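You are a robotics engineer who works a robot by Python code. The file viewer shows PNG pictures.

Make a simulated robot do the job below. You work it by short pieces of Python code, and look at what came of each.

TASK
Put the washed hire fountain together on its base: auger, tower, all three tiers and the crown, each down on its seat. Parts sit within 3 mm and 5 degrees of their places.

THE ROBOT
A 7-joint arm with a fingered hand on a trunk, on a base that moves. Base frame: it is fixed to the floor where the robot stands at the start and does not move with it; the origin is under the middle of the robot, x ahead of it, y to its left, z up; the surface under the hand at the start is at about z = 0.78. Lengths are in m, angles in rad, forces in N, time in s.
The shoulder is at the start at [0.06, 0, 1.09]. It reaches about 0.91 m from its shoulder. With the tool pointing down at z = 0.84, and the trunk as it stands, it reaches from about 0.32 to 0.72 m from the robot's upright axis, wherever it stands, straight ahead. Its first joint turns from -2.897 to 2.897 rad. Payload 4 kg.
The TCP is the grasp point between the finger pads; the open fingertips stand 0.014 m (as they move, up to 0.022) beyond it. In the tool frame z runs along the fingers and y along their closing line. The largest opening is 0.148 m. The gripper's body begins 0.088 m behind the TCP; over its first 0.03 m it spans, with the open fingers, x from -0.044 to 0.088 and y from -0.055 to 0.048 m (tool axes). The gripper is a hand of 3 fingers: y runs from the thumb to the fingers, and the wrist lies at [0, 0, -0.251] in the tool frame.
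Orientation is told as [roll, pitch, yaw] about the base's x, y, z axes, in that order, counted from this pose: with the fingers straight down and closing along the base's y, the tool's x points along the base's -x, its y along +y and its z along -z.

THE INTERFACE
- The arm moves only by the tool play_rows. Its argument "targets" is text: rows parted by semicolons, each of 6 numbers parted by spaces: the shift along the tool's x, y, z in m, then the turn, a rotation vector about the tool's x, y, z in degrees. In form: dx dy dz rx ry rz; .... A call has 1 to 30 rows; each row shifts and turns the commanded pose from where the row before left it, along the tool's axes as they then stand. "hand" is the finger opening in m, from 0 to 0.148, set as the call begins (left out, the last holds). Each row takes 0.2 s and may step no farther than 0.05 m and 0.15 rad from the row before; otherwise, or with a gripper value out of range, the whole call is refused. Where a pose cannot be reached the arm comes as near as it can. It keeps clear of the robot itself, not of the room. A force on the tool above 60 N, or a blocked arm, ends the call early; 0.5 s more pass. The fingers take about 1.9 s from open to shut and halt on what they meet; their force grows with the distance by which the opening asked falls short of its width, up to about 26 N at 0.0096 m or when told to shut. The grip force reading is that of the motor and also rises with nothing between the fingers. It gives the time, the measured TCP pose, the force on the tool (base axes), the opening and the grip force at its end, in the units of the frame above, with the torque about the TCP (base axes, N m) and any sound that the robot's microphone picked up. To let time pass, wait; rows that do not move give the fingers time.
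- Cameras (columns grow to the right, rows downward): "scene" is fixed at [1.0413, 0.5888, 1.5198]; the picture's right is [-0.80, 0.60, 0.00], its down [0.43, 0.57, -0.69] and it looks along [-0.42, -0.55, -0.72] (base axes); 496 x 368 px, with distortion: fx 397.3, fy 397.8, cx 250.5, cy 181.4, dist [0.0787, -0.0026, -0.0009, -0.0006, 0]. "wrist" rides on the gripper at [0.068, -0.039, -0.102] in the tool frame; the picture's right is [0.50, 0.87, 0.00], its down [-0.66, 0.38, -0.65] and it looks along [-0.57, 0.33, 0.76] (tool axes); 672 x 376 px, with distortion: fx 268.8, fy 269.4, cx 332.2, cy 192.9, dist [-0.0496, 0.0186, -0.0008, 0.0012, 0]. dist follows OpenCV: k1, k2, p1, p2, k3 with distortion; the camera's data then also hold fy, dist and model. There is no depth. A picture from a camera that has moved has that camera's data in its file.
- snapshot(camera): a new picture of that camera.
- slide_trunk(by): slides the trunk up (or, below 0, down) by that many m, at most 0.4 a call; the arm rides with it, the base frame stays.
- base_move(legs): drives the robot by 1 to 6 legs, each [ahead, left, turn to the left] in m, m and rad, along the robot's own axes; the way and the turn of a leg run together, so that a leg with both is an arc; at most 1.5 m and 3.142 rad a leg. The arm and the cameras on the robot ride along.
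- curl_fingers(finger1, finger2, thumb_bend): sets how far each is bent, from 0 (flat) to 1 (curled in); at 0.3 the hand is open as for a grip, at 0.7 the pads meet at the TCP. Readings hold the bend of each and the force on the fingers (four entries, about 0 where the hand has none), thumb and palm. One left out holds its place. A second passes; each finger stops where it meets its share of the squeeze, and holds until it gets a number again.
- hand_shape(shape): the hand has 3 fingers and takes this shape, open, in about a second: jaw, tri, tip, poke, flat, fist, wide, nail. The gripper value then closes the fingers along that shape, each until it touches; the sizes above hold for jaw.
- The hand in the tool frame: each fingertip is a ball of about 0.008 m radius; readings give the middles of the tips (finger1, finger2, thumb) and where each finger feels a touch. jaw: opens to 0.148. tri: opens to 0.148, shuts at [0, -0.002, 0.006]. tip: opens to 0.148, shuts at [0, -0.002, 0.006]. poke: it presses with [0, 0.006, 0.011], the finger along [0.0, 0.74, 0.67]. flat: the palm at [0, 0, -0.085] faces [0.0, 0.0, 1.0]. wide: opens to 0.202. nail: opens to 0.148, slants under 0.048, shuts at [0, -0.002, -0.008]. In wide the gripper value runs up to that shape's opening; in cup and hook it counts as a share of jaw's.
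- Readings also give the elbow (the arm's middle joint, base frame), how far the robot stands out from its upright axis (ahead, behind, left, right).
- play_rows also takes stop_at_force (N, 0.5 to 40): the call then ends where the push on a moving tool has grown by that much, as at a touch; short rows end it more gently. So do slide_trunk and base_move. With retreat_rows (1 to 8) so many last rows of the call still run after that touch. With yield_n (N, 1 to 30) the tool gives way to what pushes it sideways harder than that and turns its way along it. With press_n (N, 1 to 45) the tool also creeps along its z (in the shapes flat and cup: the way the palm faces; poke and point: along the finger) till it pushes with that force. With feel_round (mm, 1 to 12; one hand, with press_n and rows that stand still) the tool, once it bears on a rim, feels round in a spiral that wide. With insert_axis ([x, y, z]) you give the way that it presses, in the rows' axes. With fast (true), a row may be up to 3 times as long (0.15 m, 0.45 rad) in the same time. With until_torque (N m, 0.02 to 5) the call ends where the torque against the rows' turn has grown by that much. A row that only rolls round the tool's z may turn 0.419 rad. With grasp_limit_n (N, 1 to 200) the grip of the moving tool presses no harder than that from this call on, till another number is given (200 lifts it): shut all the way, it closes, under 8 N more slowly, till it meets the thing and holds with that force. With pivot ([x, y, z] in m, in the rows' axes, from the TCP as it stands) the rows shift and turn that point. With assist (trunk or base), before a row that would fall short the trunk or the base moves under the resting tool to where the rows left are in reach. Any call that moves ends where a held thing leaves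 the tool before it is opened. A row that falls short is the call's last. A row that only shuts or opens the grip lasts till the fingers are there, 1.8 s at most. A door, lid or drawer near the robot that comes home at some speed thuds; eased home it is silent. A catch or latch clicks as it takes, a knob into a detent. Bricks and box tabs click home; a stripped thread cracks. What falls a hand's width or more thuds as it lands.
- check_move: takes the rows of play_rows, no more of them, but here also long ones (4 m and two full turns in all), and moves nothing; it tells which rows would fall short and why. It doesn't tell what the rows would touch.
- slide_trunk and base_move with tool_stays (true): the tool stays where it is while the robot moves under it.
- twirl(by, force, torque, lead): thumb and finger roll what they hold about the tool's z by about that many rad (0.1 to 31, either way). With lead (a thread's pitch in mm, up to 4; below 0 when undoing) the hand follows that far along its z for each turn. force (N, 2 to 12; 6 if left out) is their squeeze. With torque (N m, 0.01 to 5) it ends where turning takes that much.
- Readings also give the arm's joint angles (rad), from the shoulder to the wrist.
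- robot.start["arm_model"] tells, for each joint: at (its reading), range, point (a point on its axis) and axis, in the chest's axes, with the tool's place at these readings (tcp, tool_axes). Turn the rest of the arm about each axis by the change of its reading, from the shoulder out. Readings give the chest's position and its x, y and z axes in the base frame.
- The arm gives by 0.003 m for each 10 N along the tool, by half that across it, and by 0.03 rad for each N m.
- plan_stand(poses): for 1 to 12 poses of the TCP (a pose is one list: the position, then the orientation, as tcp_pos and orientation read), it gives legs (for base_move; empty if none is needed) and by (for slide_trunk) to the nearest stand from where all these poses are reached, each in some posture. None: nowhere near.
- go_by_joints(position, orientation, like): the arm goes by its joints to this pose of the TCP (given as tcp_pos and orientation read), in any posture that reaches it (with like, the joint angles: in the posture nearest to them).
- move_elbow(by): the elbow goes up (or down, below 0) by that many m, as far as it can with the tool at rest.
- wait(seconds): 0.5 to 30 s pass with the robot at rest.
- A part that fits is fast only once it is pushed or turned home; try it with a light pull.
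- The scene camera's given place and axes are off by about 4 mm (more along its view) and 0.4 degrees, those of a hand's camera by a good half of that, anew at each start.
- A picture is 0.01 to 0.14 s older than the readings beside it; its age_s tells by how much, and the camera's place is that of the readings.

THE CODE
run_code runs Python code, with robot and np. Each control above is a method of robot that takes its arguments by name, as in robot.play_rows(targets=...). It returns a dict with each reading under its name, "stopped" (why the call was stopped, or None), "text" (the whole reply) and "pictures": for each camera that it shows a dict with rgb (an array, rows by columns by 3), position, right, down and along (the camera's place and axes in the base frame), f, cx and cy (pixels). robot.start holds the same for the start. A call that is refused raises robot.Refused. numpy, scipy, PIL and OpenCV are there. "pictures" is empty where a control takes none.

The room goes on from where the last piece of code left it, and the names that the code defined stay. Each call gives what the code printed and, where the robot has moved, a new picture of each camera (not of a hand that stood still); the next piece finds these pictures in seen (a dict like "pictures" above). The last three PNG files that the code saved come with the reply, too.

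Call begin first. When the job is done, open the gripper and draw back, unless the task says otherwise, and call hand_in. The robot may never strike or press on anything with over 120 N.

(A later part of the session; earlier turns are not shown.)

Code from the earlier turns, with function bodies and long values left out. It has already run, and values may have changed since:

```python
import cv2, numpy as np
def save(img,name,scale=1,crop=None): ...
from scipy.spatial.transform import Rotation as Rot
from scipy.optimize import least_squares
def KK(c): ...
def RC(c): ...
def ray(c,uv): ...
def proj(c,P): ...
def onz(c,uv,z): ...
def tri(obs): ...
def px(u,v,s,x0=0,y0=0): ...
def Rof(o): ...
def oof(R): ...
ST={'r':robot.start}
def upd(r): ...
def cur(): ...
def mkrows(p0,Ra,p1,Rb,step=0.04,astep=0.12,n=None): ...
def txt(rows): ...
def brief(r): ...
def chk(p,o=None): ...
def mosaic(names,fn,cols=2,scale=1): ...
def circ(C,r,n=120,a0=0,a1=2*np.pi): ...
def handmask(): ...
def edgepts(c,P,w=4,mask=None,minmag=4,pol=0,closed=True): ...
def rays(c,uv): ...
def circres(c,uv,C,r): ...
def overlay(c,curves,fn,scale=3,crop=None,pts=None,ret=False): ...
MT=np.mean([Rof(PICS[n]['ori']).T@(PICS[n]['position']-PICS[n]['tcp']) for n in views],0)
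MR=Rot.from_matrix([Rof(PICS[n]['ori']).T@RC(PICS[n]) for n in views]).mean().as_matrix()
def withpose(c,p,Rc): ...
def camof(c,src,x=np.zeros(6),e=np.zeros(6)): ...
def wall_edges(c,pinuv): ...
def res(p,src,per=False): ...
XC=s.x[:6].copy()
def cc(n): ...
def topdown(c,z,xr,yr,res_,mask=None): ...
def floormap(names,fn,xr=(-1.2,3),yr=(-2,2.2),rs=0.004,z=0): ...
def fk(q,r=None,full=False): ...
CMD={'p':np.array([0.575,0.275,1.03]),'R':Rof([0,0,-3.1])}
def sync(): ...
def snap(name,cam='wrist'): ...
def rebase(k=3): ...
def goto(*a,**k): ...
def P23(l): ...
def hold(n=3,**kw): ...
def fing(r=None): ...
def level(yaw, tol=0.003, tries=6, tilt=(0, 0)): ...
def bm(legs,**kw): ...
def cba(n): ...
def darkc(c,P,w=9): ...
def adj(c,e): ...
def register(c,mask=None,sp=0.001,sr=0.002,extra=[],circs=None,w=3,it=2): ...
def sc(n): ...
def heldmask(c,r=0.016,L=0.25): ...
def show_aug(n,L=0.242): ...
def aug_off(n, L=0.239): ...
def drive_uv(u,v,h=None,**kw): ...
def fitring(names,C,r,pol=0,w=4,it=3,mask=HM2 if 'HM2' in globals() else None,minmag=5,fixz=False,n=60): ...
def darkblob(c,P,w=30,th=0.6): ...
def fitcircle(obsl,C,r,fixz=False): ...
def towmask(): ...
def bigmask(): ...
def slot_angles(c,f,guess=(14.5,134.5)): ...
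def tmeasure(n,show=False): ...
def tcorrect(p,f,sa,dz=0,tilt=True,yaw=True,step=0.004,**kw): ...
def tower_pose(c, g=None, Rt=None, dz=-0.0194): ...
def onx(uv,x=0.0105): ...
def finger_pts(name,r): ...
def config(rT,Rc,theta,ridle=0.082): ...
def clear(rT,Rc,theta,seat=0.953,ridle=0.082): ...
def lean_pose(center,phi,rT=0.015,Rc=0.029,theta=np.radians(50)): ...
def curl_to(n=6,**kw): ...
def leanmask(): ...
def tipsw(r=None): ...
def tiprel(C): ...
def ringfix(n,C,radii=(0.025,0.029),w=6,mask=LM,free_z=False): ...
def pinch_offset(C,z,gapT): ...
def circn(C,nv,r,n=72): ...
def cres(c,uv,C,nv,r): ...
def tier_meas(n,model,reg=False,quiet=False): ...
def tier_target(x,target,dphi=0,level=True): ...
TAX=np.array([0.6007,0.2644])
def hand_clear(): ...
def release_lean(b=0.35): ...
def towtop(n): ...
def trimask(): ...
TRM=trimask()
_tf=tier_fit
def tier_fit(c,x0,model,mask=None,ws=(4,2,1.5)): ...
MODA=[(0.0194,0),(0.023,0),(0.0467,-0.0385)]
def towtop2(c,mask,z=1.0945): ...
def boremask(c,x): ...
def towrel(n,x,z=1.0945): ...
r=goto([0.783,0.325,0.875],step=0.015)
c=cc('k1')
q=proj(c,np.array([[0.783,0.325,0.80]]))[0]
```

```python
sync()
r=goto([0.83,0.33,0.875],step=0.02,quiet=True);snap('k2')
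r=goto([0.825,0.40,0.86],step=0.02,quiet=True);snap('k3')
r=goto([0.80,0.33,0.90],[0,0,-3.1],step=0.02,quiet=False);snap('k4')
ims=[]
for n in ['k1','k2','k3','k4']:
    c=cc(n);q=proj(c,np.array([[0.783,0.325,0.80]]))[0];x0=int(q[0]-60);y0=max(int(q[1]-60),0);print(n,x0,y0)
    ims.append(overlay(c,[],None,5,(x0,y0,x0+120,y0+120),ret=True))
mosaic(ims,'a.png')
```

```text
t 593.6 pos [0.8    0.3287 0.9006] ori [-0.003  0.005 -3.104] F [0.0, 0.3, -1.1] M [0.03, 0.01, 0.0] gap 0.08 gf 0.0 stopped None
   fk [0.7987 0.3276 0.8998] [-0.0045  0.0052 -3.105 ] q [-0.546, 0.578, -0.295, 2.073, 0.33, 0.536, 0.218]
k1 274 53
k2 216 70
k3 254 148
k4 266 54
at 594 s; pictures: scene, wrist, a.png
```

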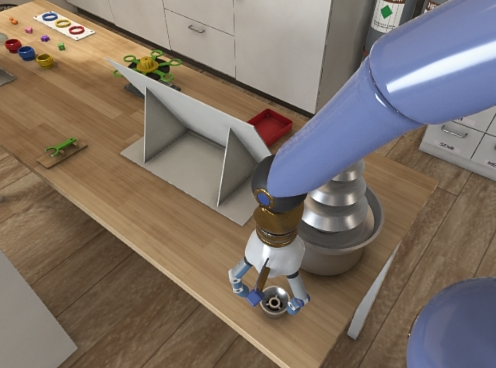

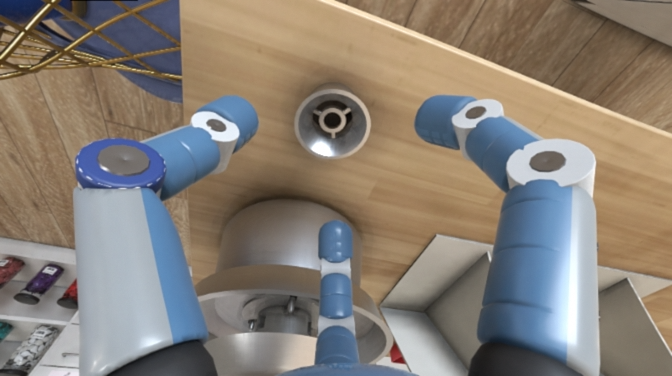

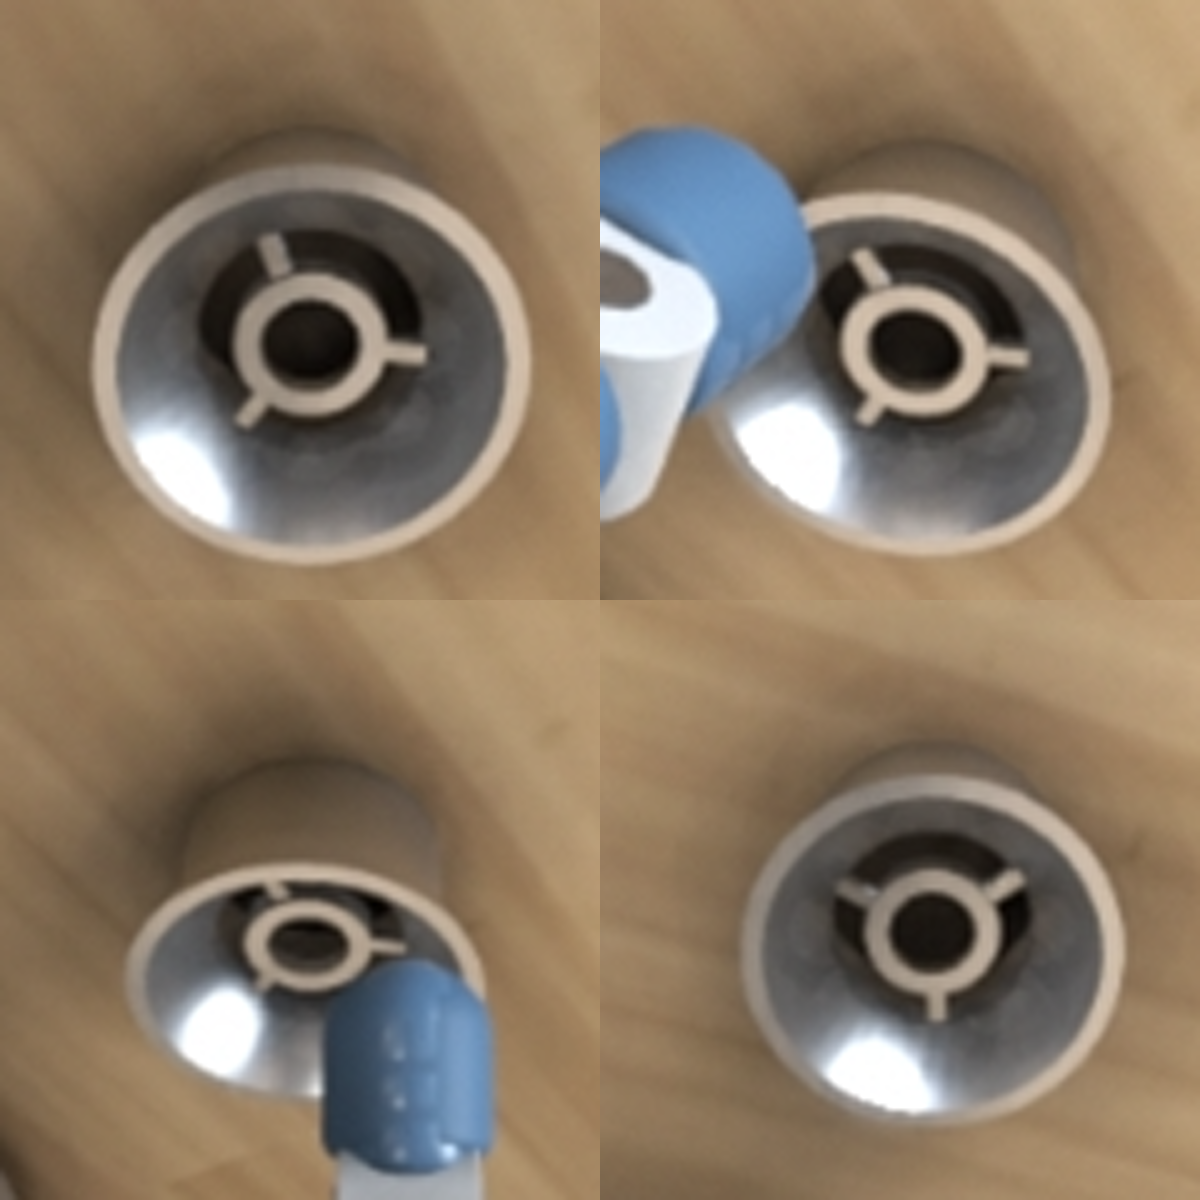

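```python
org={'k1':(274,53,0,0),'k2':(216,70,600,0),'k3':(254,148,0,600),'k4':(266,54,600,600)}
def P_(n,pts):
    x0,y0,a,b=org[n];return np.array([px(u-a,v-b,5,x0,y0) for u,v in pts])
hubc={'k1':(311,343),'k2':(914,348),'k3':(307,945),'k4':(933,933)}
H,e=tri([(cc(n),P_(n,[hubc[n]])[0]) for n in hubc]);print(H,e)
rim={'k1':[(92,365),(531,362),(311,165),(311,566)],'k2':[(1111,400),(925,557),(880,193)],'k3':[(126,980),(300,862),(260,1088)],'k4':[(742,952),(1126,950),(933,774),(933,1125)]}
pr,m=fitcircle([(cc(n),P_(n,v)) for n,v in rim.items()],[*H[:2],0.82],0.03);print('rim',pr,m)
base={'k1':[(311,126),(220,160),(400,160)],'k2':[(925,138),(1040,195),(830,170)],'k3':[(315,757),(200,800),(425,800)],'k4':[(933,738),(850,772),(1015,770)]}
pb,m=fitcircle([(cc(n),P_(n,v)) for n,v in base.items()],[*H[:2],0.781],0.022,fixz=True);print('base',pb,m)
N=['k1','k2','k3','k4']
OM=np.zeros((376,672),np.uint8)
cv2.fillPoly(OM,[np.array([(0,376),(70,130),(190,105),(225,90),(262,105),(255,140),(215,185),(215,376)]),np.array([(672,376),(600,135),(500,95),(430,90),(410,110),(420,150),(475,195),(470,376)]),np.array([(313,376),(315,216),(357,216),(360,376)])],1);OM=OM.astype(bool)
pr2,m,k=fitring(N,pr[:3],pr[3],w=1.5,mask=OM);print('rim',pr2,m,k)
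pi2,m,k=fitring(N,pr2[:3],pr2[3]-0.003,w=1.5,mask=OM);print('rim in',pi2,m,k)
ph,m,k=fitring(N,H,0.0066,w=2,mask=OM);print('hub in',ph,m,k)
ph2,m,k=fitring(N,H,0.0105,w=2,mask=OM);print('hub out',ph2,m,k)
ims=[]
for n in N:
    c=cc(n);x0,y0=org[n][:2]
    ims.append(overlay(c,[circ(p[:3],p[3],40) for p in (pr2,pi2,ph,ph2,pb)],None,5,(x0,y0,x0+120,y0+120),ret=True))
mosaic(ims,'a.png')
```

```text
[0.7827 0.3205 0.8046] [array([0.5, 1.6]), array([-0.7,  0.2]), array([ 0.7, -0.9]), array([-0.9, -0.2])]
rim [0.7821 0.3193 0.8135 0.0292] 0.3863746350480718
base [0.7823 0.3197 0.781  0.0227] 0.27355137883735736
rim [0.7821 0.3196 0.8135 0.0292] 0.4059018122654243 [55, 37, 22, 52]
rim in [0.7817 0.3194 0.8129 0.0262] 0.4755950929626642 [55, 41, 20, 58]
hub in [0.7831 0.3203 0.8055 0.0067] 0.24365061480803651 [27, 60, 43, 60]
hub out [0.783  0.3202 0.8052 0.0105] 0.3307250043837451 [36, 60, 41, 60]
at 594 s; pictures: a.png
```

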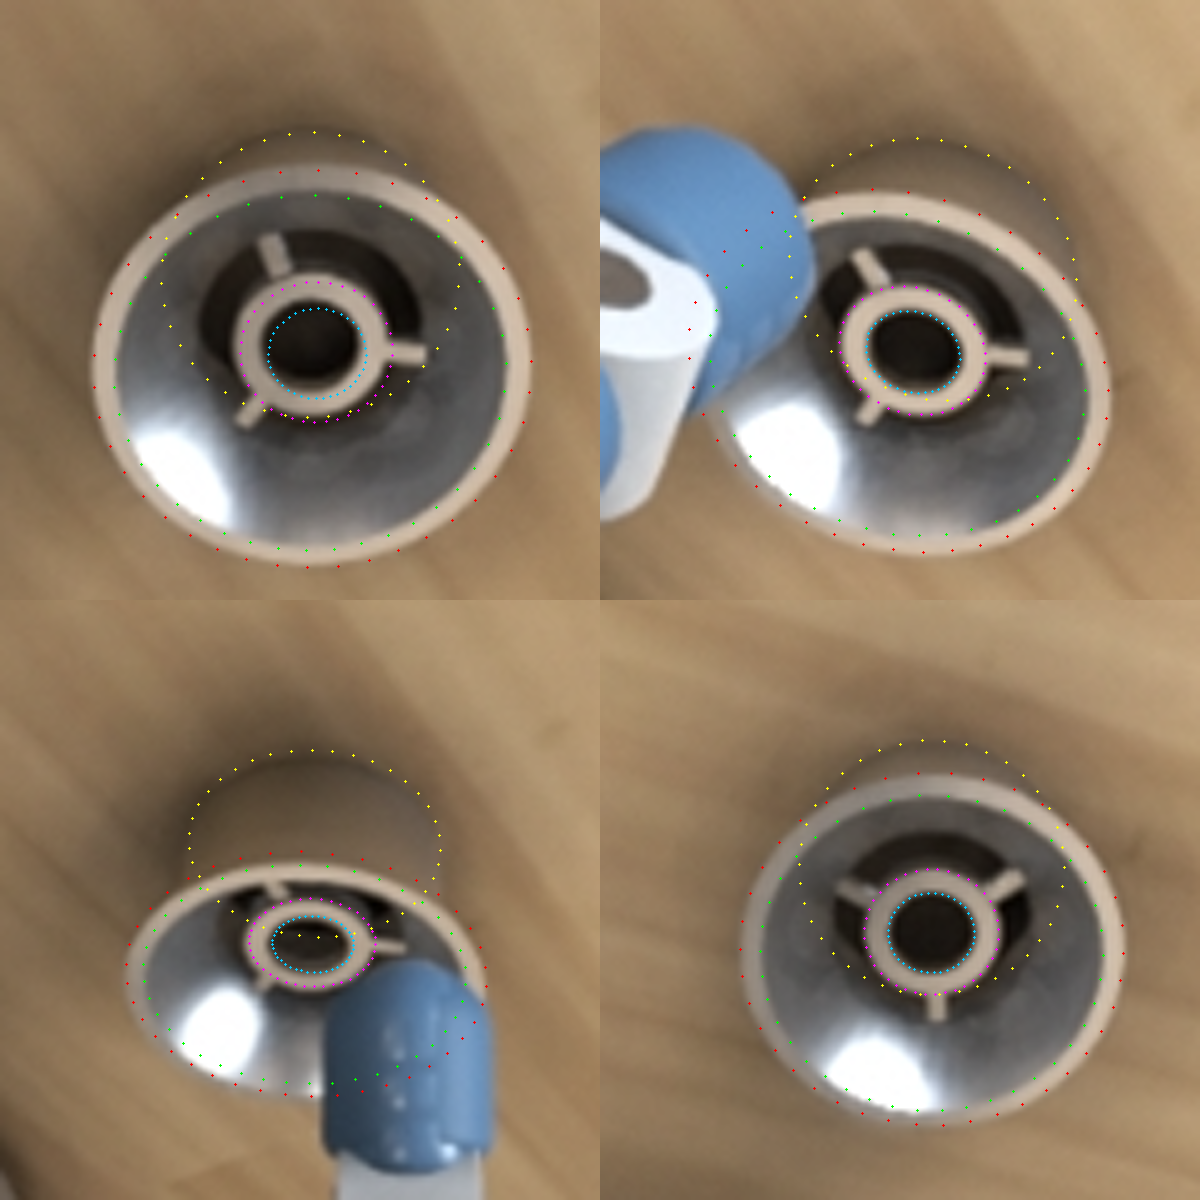

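```python
KC=np.array([0.7825,0.320])
def crown_fit(c,x0,mask,tilt=False,ws=(3,2,1.5)):
    return _tf(c,x0,MODK,mask=mask,ws=ws)
MODK=[(0.0292,0),(0.0262,0),(0.0105,-0.0085),(0.0067,-0.0085)]
r=goto([*KC,0.90],[0,0,-2.40],step=0.02,quiet=True)
r=goto([*KC,0.85],step=0.012)
snap('k5');c=cc('k5')
pr,m,k=fitring(['k5'],[*KC,0.8145],0.0292,w=2.5,mask=OM,fixz=True);print(pr,m,k)
x,m,k,cv=crown_fit(c,[*pr[:3],0,0],OM,ws=(2,1.5,1.5));print(x,m,k)
overlay(c,cv,'a.png',5,(240,50,440,250))
print(r['fingertips']);print(tipsw())
```

```text
t 596.5 pos [0.7816 0.3189 0.8498] ori [-0.002  0.004 -2.405] F [-0.1, -0.4, -1.4] M [0.02, -0.01, 0.01] gap 0.08 gf 0.0 stopped None
   fk [0.7824 0.317  0.8519] [-0.0009  0.004  -2.4048] q [-0.344, 0.691, -0.112, 2.059, 0.192, 0.403, -0.412]
[0.7825 0.3202 0.8145 0.029 ] 0.05285348807991751 [57]
[ 0.7823  0.3195  0.8134  0.0057 -0.0041] 0.1908659077400336 [71, 71, 19, 21]
[[0.0412, 0.0235, 0.0059], [-0.0404, 0.0247, 0.0053], [-0.0005, -0.0481, 0.0059]]
[[0.8279 0.3292 0.844 ]
 [0.7683 0.2735 0.8443]
 [0.7489 0.3542 0.844 ]]
at 597 s; pictures: scene, wrist, a.png
```

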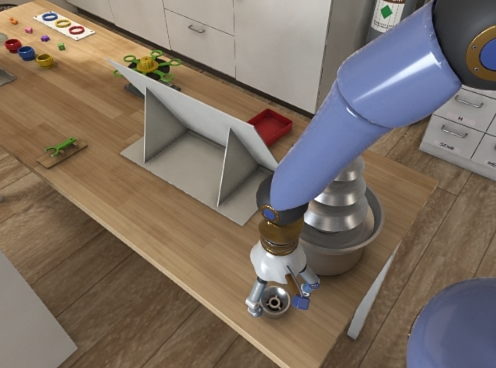

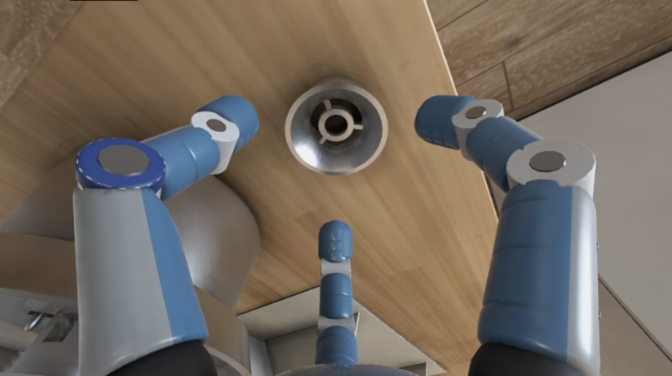

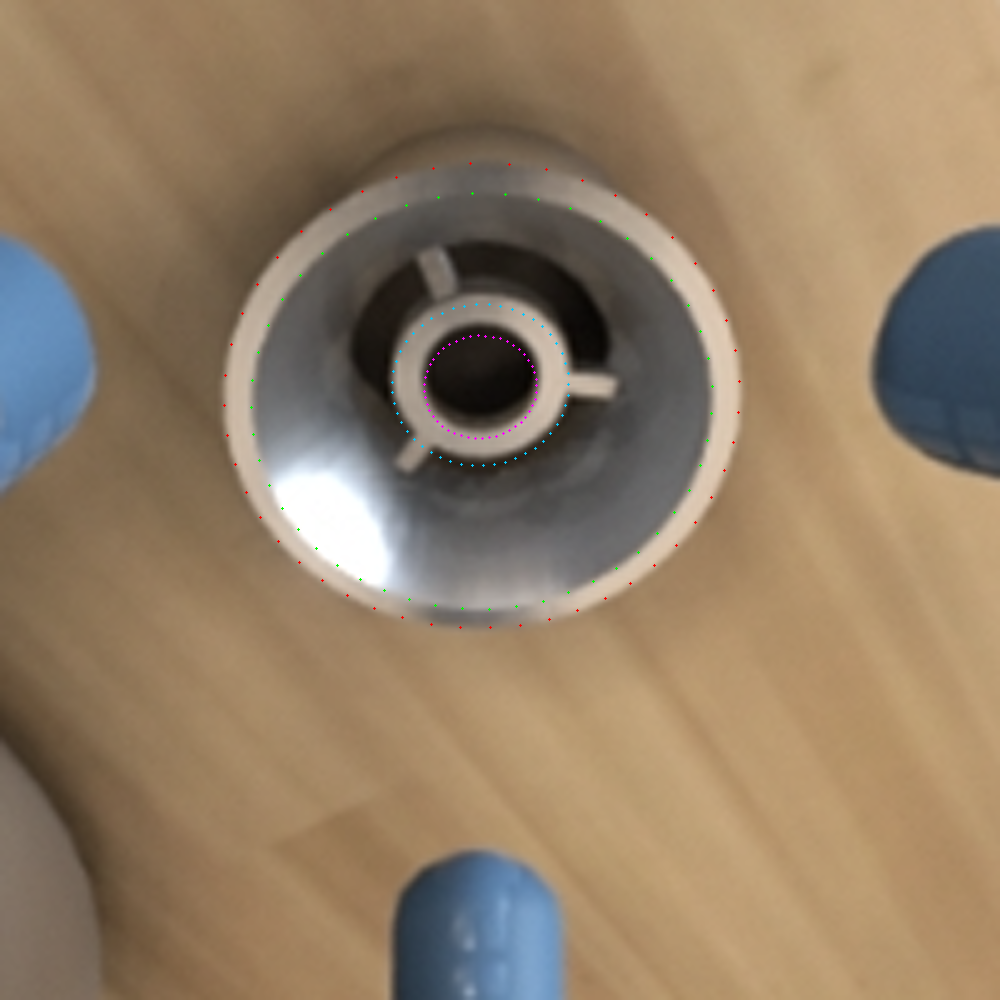

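```python
MODK=[(0.0291,0),(0.0260,0),(0.0105,-0.0108),(0.0067,-0.0108)]
x,m,k,cv=crown_fit(c,[*pr[:3],0,0],OM,ws=(2,1.5,1.5));print(x,m,k)
chk([*KC,0.80]);
def tcpof(c):
    Rt=RC(c)@(Rot.from_rotvec(XC[3:]).as_matrix()@MR).T;pt=c['position']-Rt@(MT+XC[:3]);return pt,Rt
pt,Rt=tcpof(c);print(pt)
r=goto(CMD['p']+[x[0]-pt[0],x[1]-pt[1],-0.03],step=0.006,stop_at_force=3)
snap('k6');c=cc('k6');x,m,k,cv=crown_fit(c,x,OM,ws=(3,2,1.5));pt,Rt=tcpof(c);print(x,m,k,pt)
if not r['stopped']:
    r=goto(CMD['p']+[x[0]-pt[0],x[1]-pt[1],0.0-(pt[2]-(x[2]-0.0135))],step=0.004,stop_at_force=3)
    snap('k7');c=cc('k7');x,m,k,cv=crown_fit(c,x,OM,ws=(3,2,1.5));pt,Rt=tcpof(c);print(x,m,k,pt)
overlay(c,cv,'a.png',4,(200,40,470,290))
print(r['finger forces'])
```

```text
[ 0.7824  0.32    0.8143  0.0002 -0.0048] 0.15598799968447258 [71, 71, 72, 72]
every row is in reach
fingertips at the last pose, as now bent (base frame): [[0.829, 0.329, 0.794], [0.768, 0.274, 0.794], [0.75, 0.355, 0.794]]
[0.7812 0.3176 0.8499]
t 598.1 pos [0.7824 0.3211 0.8187] ori [-0.002  0.004 -2.405] F [-0.6, -0.1, -0.6] M [-0.05, -0.01, 0.0] gap 0.08 gf 0.0 stopped None
   fk [0.7825 0.3205 0.8212] [-0.0026  0.0039 -2.4047] q [-0.33, 0.77, -0.089, 2.051, 0.201, 0.332, -0.417]
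[ 0.782   0.3195  0.8141  0.     -0.0026] 0.1951685544302938 [70, 69, 72, 72] [0.7816 0.3199 0.8193]
t 599.5 pos [0.7824 0.3212 0.8006] ori [-0.002  0.004 -2.405] F [0.2, 1.0, -0.1] M [0.01, 0.0, -0.03] gap 0.08 gf 0.0 stopped None
   fk [0.782  0.3202 0.8024] [-0.0026  0.0033 -2.4053] q [-0.319, 0.822, -0.077, 2.035, 0.204, 0.295, -0.421]
[ 0.7822  0.3191  0.8142  0.0002 -0.001 ] 0.19891841923870035 [63, 59, 72, 68] [0.7822 0.3201 0.8007]
[0.1, 0.0, 0.0, 0.0, 0.0, 0.0]
at 600 s; pictures: scene, wrist, a.png
```

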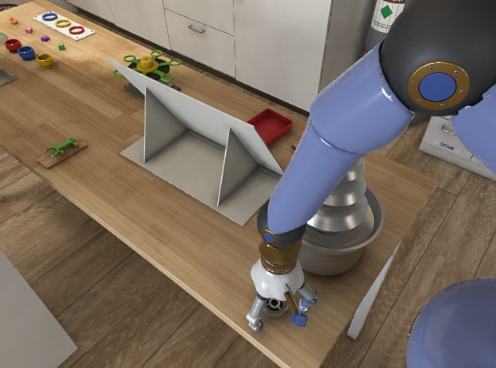

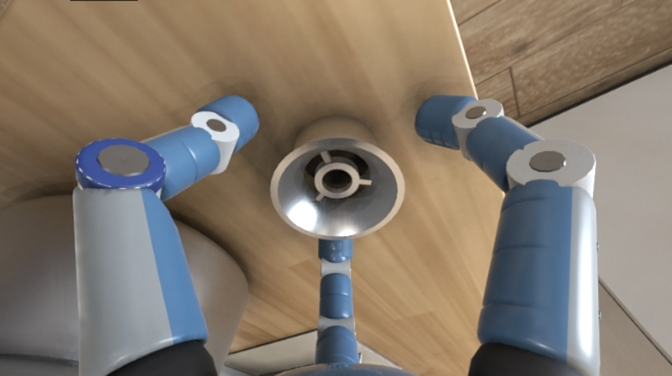

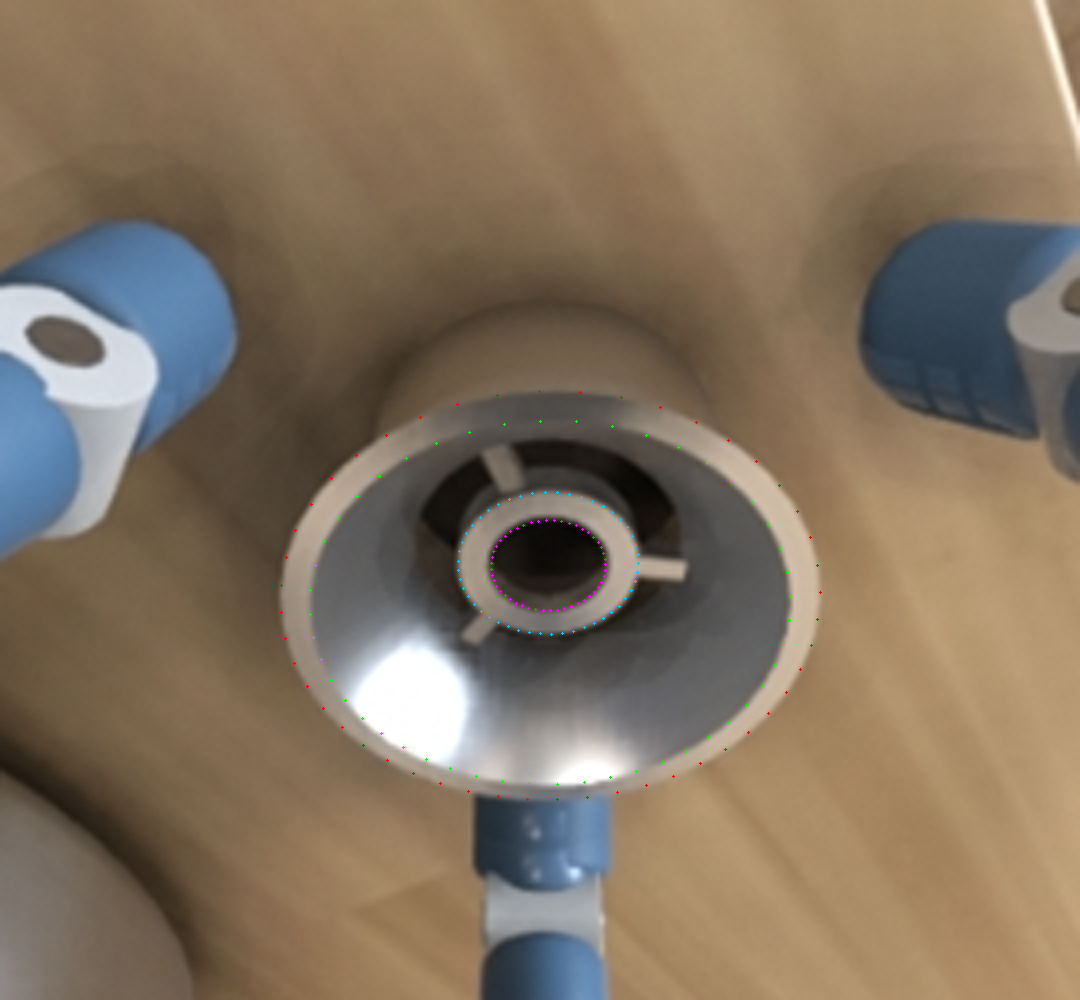

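```python
r=hold(3,hand=0.06);brief(r);print(r['finger forces'],r['fingertips'])
r=hold(3,hand=0.052);brief(r);print(r['finger forces'],r['fingertips'])
r=hold(8,hand=0.0,grasp_limit_n=7);brief(r);print(r['finger forces'],r['fingertips'],r['touch'],r['mean force'])
snap('k8');c=cc('k8');x,m,k,cv=crown_fit(c,x,TRM,ws=(3,2,1.5));pt,Rt=tcpof(c);print(x,m,k,pt)
overlay(c,cv,'a.png',4,(200,40,470,290))
```

```text
t 600.9 pos [0.7824 0.321  0.8008] ori [-0.002  0.004 -2.405] F [0.1, 0.2, 0.3] M [0.01, -0.04, 0.0] gap 0.06 gf 0.1 stopped None
[0.0, 0.1, 0.0, 0.0, 0.0, 0.0] [[0.0333, 0.0193, 0.0061], [-0.0315, 0.0192, 0.0058], [-0.0002, -0.0363, 0.0067]]
t 602.3 pos [0.7824 0.321  0.8008] ori [-0.002  0.004 -2.405] F [-1.0, -0.5, -0.1] M [0.0, 0.0, -0.01] gap 0.0525 gf 0.1 stopped None
[0.0, 0.0, 0.0, 0.0, 0.0, 0.1] [[0.0295, 0.017, 0.0066], [-0.0288, 0.0169, 0.0062], [0.0003, -0.0338, 0.0049]]
t 604.7 pos [0.7824 0.321  0.8006] ori [-0.002  0.004 -2.405] F [0.4, 0.5, -0.4] M [-0.04, 0.01, 0.0] gap 0.0415 gf 7.2 stopped None
[5.4, 5.5, 0.1, 0.1, 4.9, 0.0] [[0.0242, 0.0141, 0.0046], [-0.0239, 0.0134, 0.0067], [-0.0006, -0.0275, 0.0048]] [[0.0188, 0.0124, 0.0051], [-0.0186, 0.0107, 0.006], [0.0009, -0.0232, 0.0054]] [0.0, -0.01, 0.07]
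[ 0.7821  0.3213  0.8147 -0.0072 -0.0004] 0.2781932520033096 [51, 56, 70, 72] [0.7822 0.3198 0.8007]
at 605 s; pictures: scene, wrist, a.png
```

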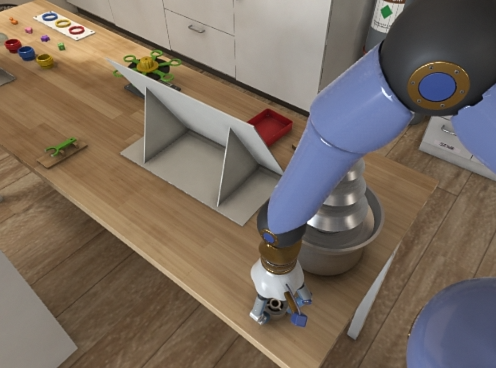

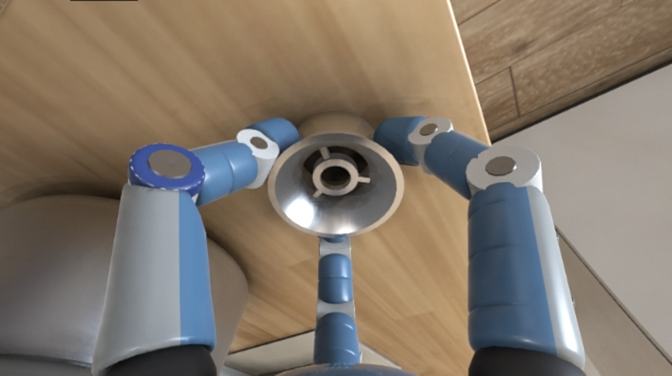

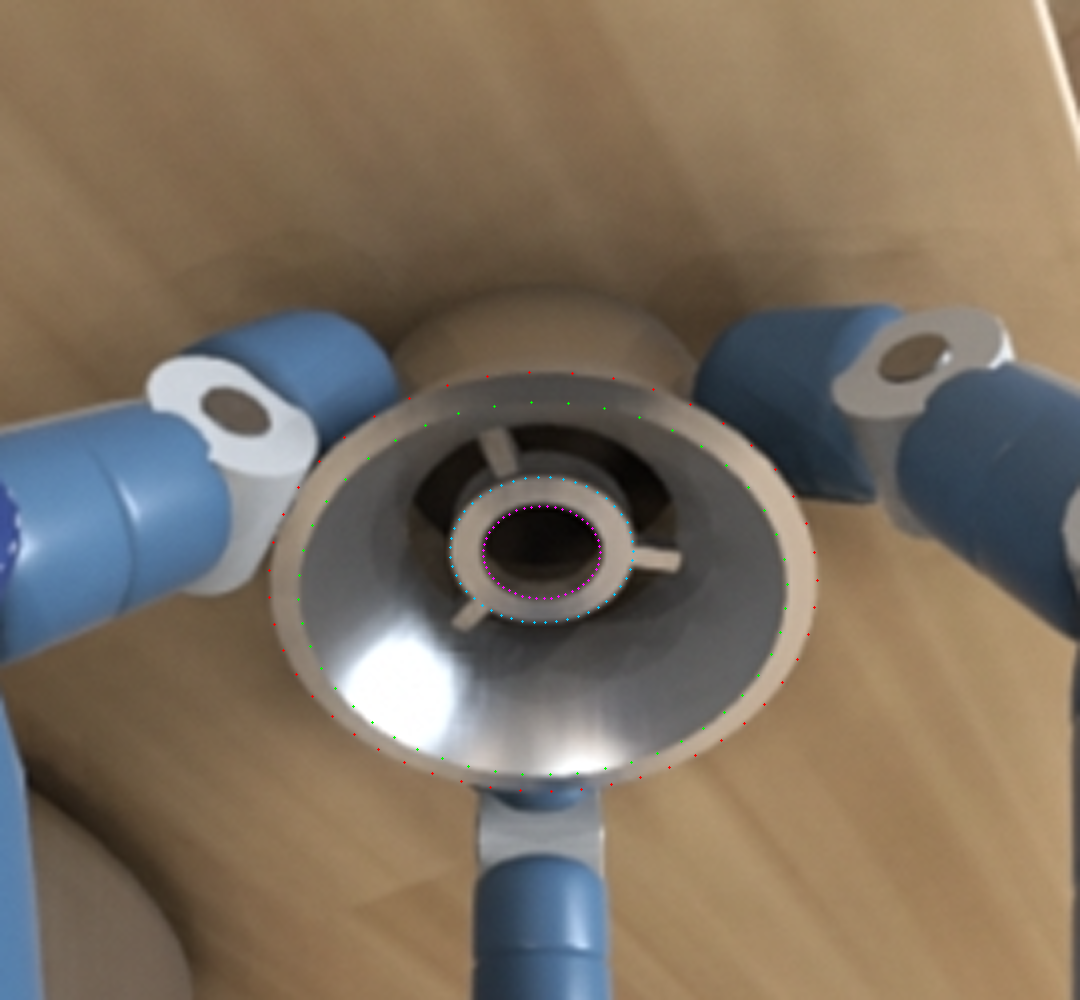

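```python
r=hold(4,hand=0.0,grasp_limit_n=9)
KM=TRM.copy().astype(np.uint8);cv2.ellipse(KM,(337,178),(72,58),0,0,360,0,-1);KM=KM.astype(bool)
def kmeas(n,quiet=False,model=None):
    snap(n);c=cc(n);pt,Rt=tcpof(c)
    C=pt+Rt@ST['kC'];nv=Rt@ST['kN'];nv=nv/nv[2]
    x,m,k,cv=_tf(c,[*C,nv[0],nv[1]],model or MODK,mask=KM,ws=(2.5,2,1.5))
    nv=np.array([x[3],x[4],1.]);ST['kC']=Rt.T@(x[:3]-pt);ST['kN']=Rt.T@nv/np.linalg.norm(nv)
    if not quiet:print(n,'top',x[:3],'tilt deg',np.round(np.degrees(x[3:]),1),round(m,2),k,'in hand',ST['kC'],ST['kN'],'ff',ST['r']['finger forces'])
    return x,cv
ST['kC']=Rt.T@(x[:3]-pt);ST['kN']=np.array([0,0,-1.])
r=goto(CMD['p']+[0,0,0.03],step=0.006)
x,cv=kmeas('k9');overlay(cc('k9'),cv,'a.png',4,(200,40,470,290))
```

```text
t 607.1 pos [0.7834 0.3207 0.8305] ori [-0.002  0.004 -2.405] F [0.4, -0.1, -0.9] M [0.0, 0.05, 0.02] gap 0.0416 gf 8.9 stopped None
   fk [0.7834 0.3201 0.8326] [-0.0011  0.0043 -2.406 ] q [-0.335, 0.74, -0.094, 2.056, 0.194, 0.356, -0.408]
k9 top [0.7829 0.3211 0.8447] tilt deg [0.3 0.4] 0.15 [68, 70, 71, 37] in hand [ 0.0012 -0.001  -0.0139] [ 0.0132 -0.0039 -0.9999] ff [7.2, 7.1, 0.1, 0.0, 6.9, 0.0]
at 607 s; pictures: scene, wrist, a.png
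```

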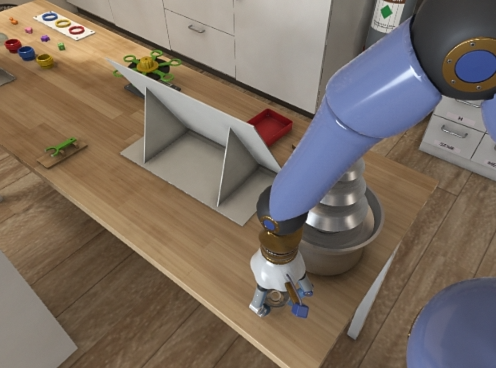

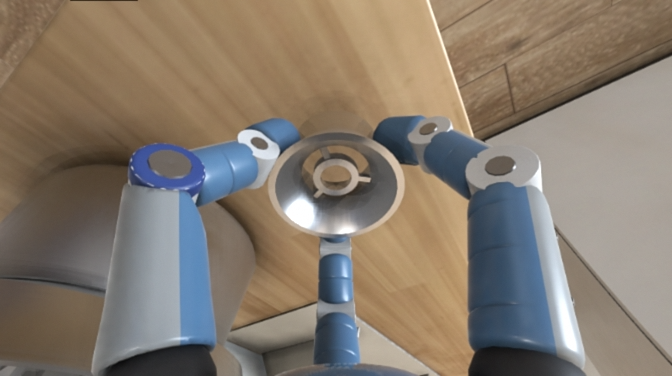

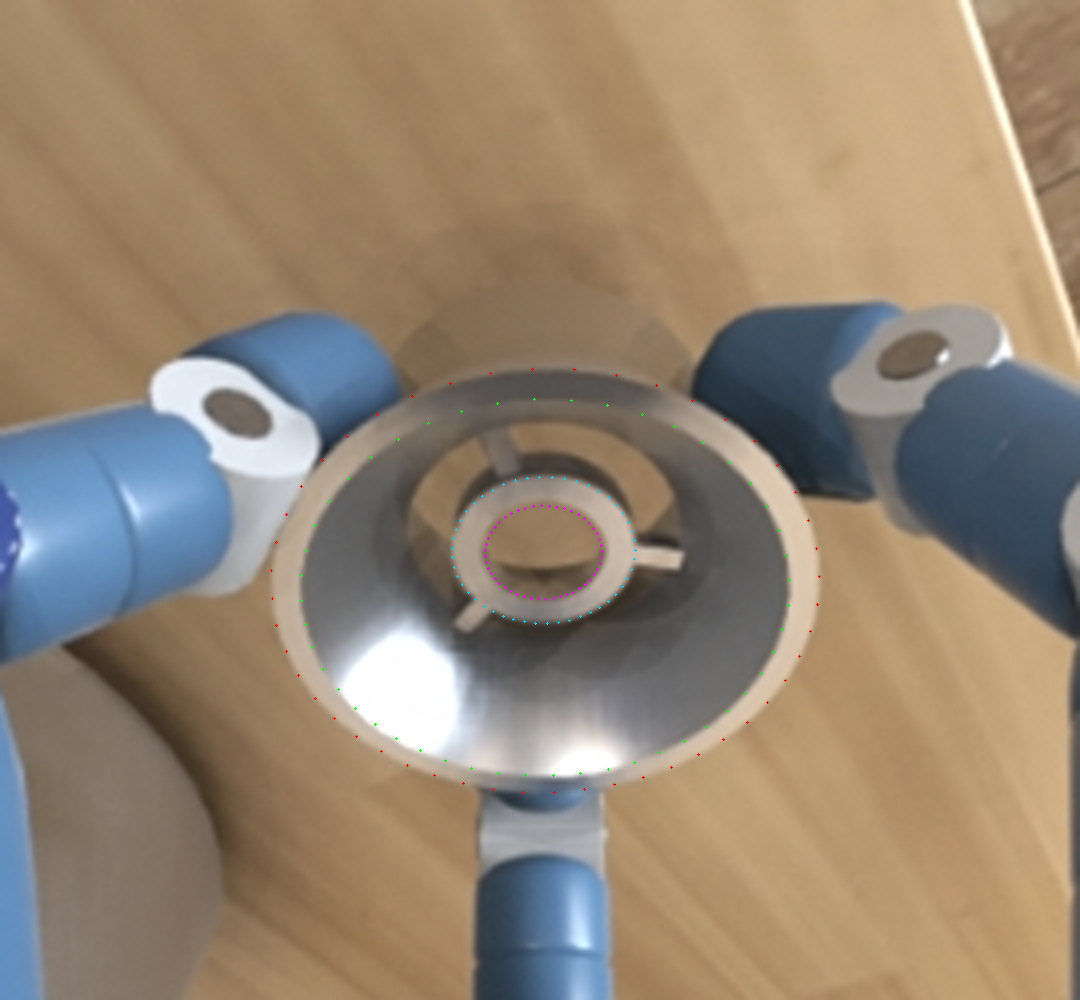

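```python
r=goto([0.785,0.321,1.18],step=0.025)
r=goto([*TAX,1.18],step=0.02)
x,cv=kmeas('k10')
p,R=tier_target(x,[*TAX,1.172],level=False)
r=goto(p,R,step=0.006,stop_at_force=2.5)
x,cv=kmeas('k11');c=cc('k11')
overlay(c,cv+[circ([*TAX,1.125],0.004,20),circ([*TAX,1.0945],0.015,40),circ([*TAX,1.063],0.023,40)],'a.png',5,(240,50,440,250))
```

```text
t 610.5 pos [0.7812 0.3191 1.1815] ori [-0.002  0.004 -2.405] F [-0.2, -0.3, -0.7] M [-0.01, 0.01, -0.01] gap 0.0413 gf 8.9 stopped None
   fk [0.7819 0.3185 1.1824] [-0.0026  0.0049 -2.4056] q [-0.408, 0.122, -0.175, 1.707, 0.026, 1.318, -0.264]
t 613.0 pos [0.5992 0.2632 1.1786] ori [ 0.002 -0.001 -2.404] F [-0.2, -0.3, -0.1] M [-0.02, -0.03, -0.01] gap 0.0413 gf 9.5 stopped None
   fk [0.5993 0.2625 1.1808] [ 0.0017 -0.0006 -2.4036] q [-0.096, 0.15, -0.365, 1.686, 0.056, 1.314, -0.773]
k10 top [0.5993 0.2633 1.1928] tilt deg [0.7 0.7] 0.15 [69, 70, 70, 38] in hand [ 0.0012 -0.0006 -0.0138] [ 0.0164  0.0007 -0.9999] ff [7.3, 7.4, 0.1, 0.0, 6.8, 0.0]
t 614.3 pos [0.6002 0.2642 1.1594] ori [ 0.002 -0.002 -2.404] F [0.6, 0.3, 0.0] M [0.0, 0.0, 0.0] gap 0.0413 gf 8.6 stopped None
   fk [0.6001 0.264  1.1607] [-0.0002 -0.     -2.4032] q [-0.096, 0.157, -0.361, 1.74, 0.058, 1.255, -0.773]
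k11 top [0.5999 0.2648 1.1739] tilt deg [0.4 0.5] 0.15 [68, 69, 70, 44] in hand [ 0.001  -0.0007 -0.0138] [ 0.0099 -0.     -1.    ] ff [7.4, 7.2, 0.1, 0.0, 7.0, 0.0]
at 614 s; pictures: scene, wrist, a.png
```

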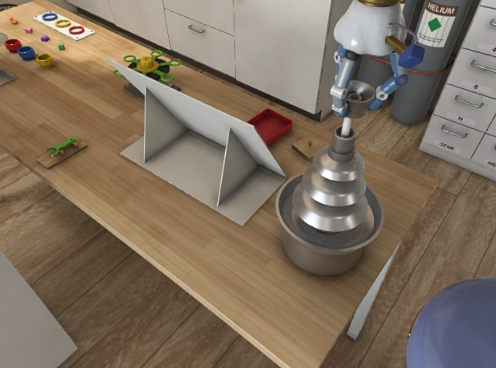

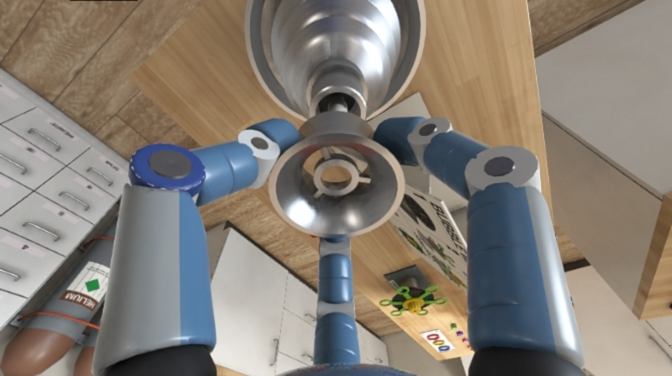

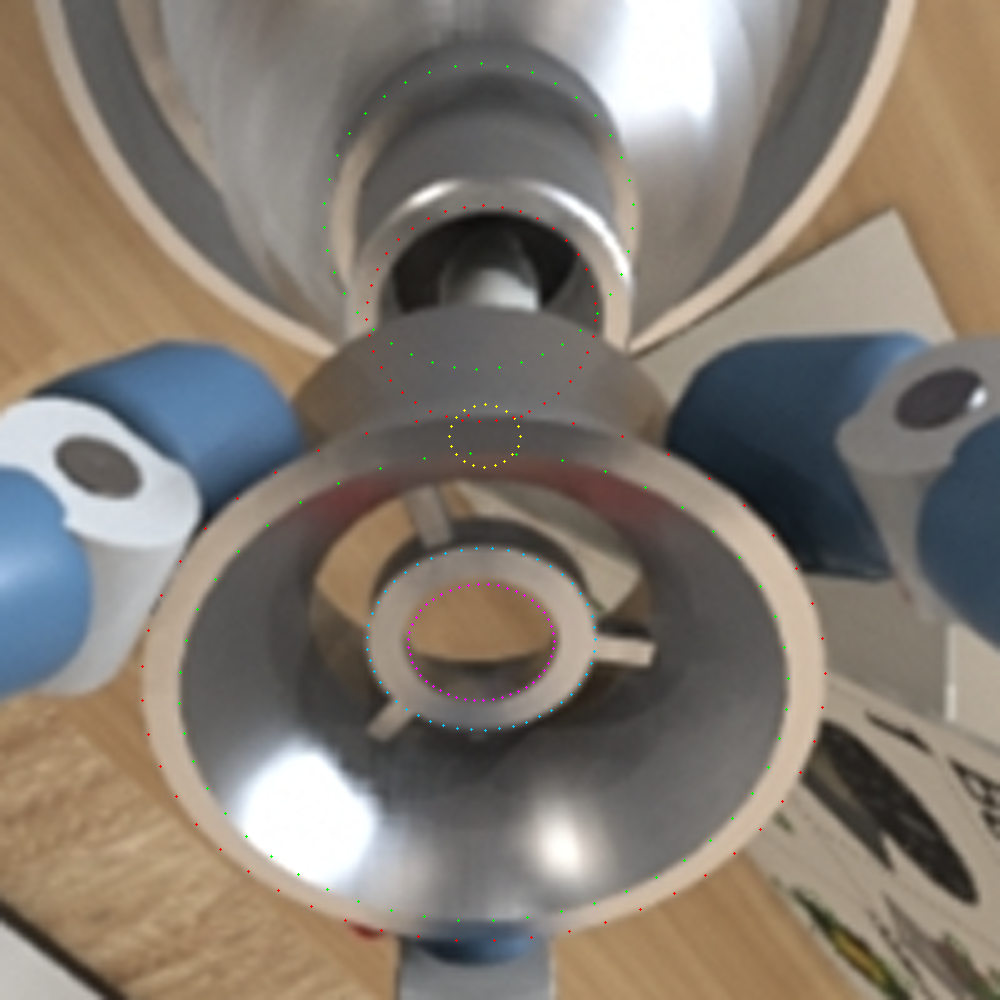

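```python
TM=np.zeros((376,672),np.uint8);cv2.ellipse(TM,(337,143),(44,35),0,0,360,1,-1);TM=TM.astype(bool)|TRM
def tow2(c,z=1.0945):
    p=np.array(TAX)
    for w in (3,2,1.5):
        E=edgepts(c,circ([*p,z],0.015,120),w=w,mask=TM,minmag=5)[0]
        s_=least_squares(lambda q:circres(c,E,[*q,z],0.015),p,x_scale=.001,loss='soft_l1',f_scale=.3);p=s_.x
    return p,np.median(abs(s_.fun)),len(E)
T,m,k=tow2(c);print(T,m,k)
hubb=x[:3]-0.02*np.array([x[3],x[4],1]);print(hubb)
r=goto(CMD['p']+[*(T-hubb[:2]),1.146-x[2]],step=0.004,stop_at_force=2.5)
x,cv=kmeas('k12');c=cc('k12')
overlay(c,cv[2:]+[circ([*T,1.125],0.004,20),circ([*T,1.0945],0.0187,40),circ([*T,1.063],0.023,40)],'a.png',7,(270,80,410,230))
```

```text
[0.6016 0.2633] 0.052101658982448895 57
[0.5998 0.2647 1.1539]
t 616.4 pos [0.601  0.2628 1.1307] ori [ 0.002 -0.001 -2.404] F [-0.7, -0.5, -1.7] M [0.03, -0.01, -0.02] gap 0.041 gf 9.4 stopped None
   fk [0.602  0.2622 1.1324] [ 0.002  -0.0003 -2.405 ] q [-0.093, 0.183, -0.356, 1.798, 0.07, 1.171, -0.777]
k12 top [0.6012 0.2636 1.1436] tilt deg [0.3 0.1] 0.16 [65, 67, 70, 42] in hand [ 0.0007 -0.0005 -0.0137] [ 0.0038  0.0043 -1.    ] ff [7.3, 6.5, 0.0, 0.0, 6.8, 0.0]
at 616 s; pictures: scene, wrist, a.png
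```

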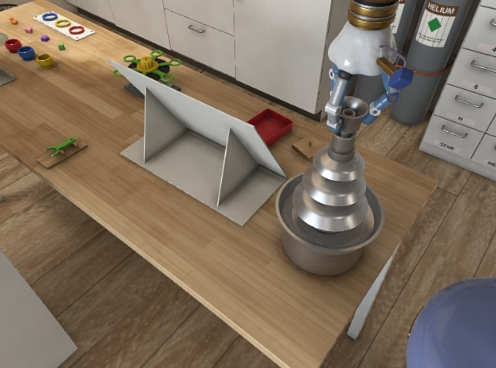

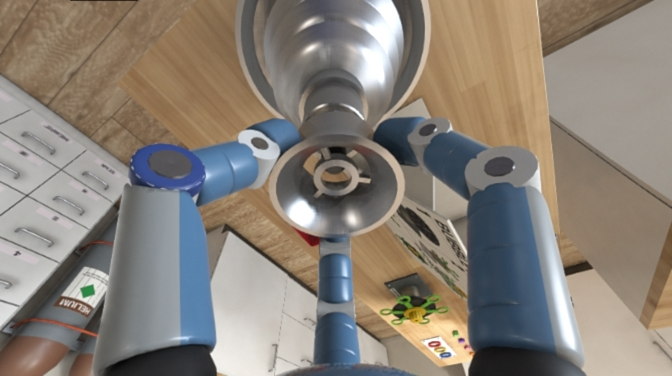

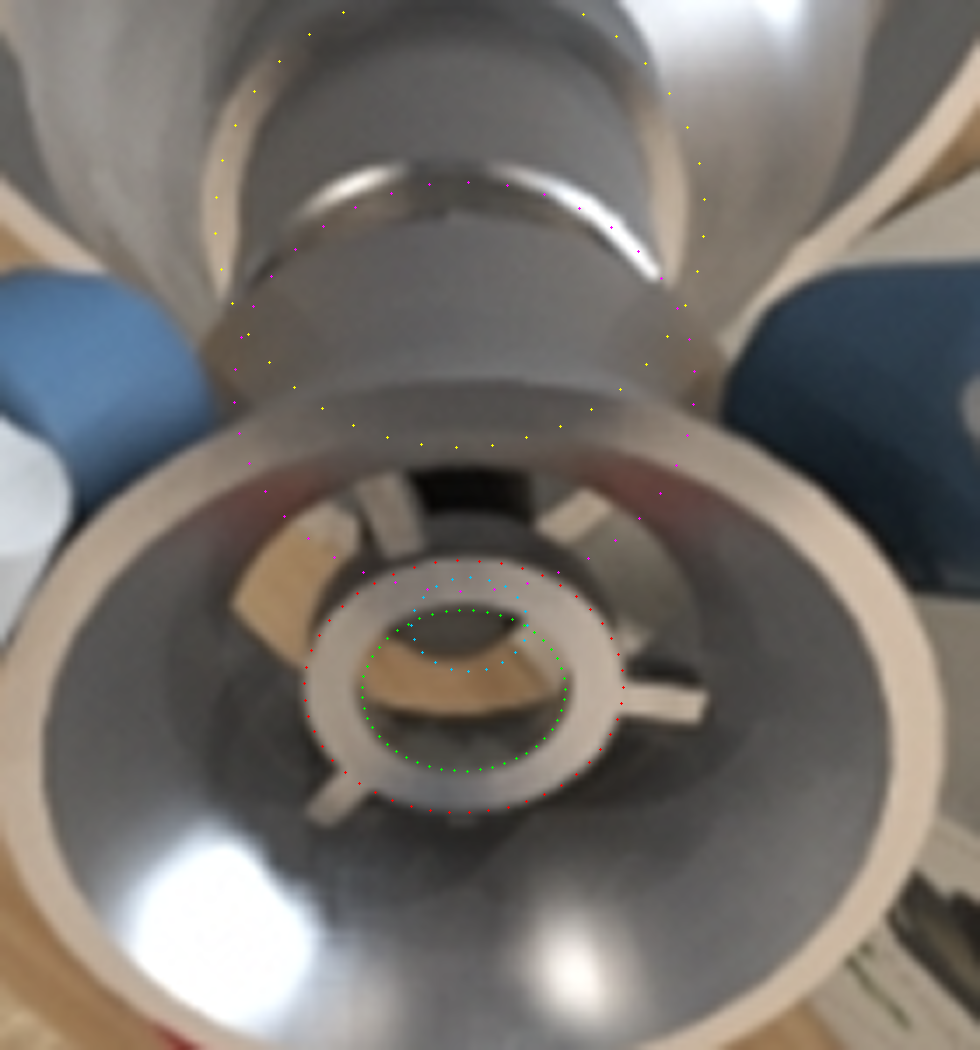

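```python
r=goto(CMD['p']+[0,0.0009,0],quiet=True)
r=goto(CMD['p']+[0,0,-0.012],step=0.0015,stop_at_force=2.5)
r=hold(3);print(r['mean force'],r['finger forces'])
x,cv=kmeas('k13',model=MODK[:3]);c=cc('k13')
overlay(c,cv[2:]+[circ([*x[:2],1.125],0.004,20),circ([*x[:2],1.0945],0.0187,40),circ([*x[:2],1.063],0.023,40)],'a.png',7,(270,80,410,230))
```

```text
t 618.8 pos [0.6003 0.2636 1.1195] ori [ 0.002 -0.002 -2.404] F [-0.4, -0.5, -0.2] M [0.01, 0.0, -0.03] gap 0.0408 gf 8.8 stopped None
   fk [0.6018 0.2633 1.121 ] [ 0.002  -0.0008 -2.4051] q [-0.091, 0.19, -0.354, 1.826, 0.073, 1.136, -0.78]
[-0.01, 0.19, -0.63] [7.6, 7.4, 0.0, 0.1, 7.2, 0.0]
k13 top [0.5999 0.2641 1.1327] tilt deg [ 0.  -0.3] 0.15 [68, 67, 70] in hand [ 0.0007 -0.0007 -0.0137] [-0.0044  0.0053 -1.    ] ff [7.6, 7.4, 0.0, 0.1, 7.2, 0.0]
at 620 s; pictures: scene, wrist, a.png
```

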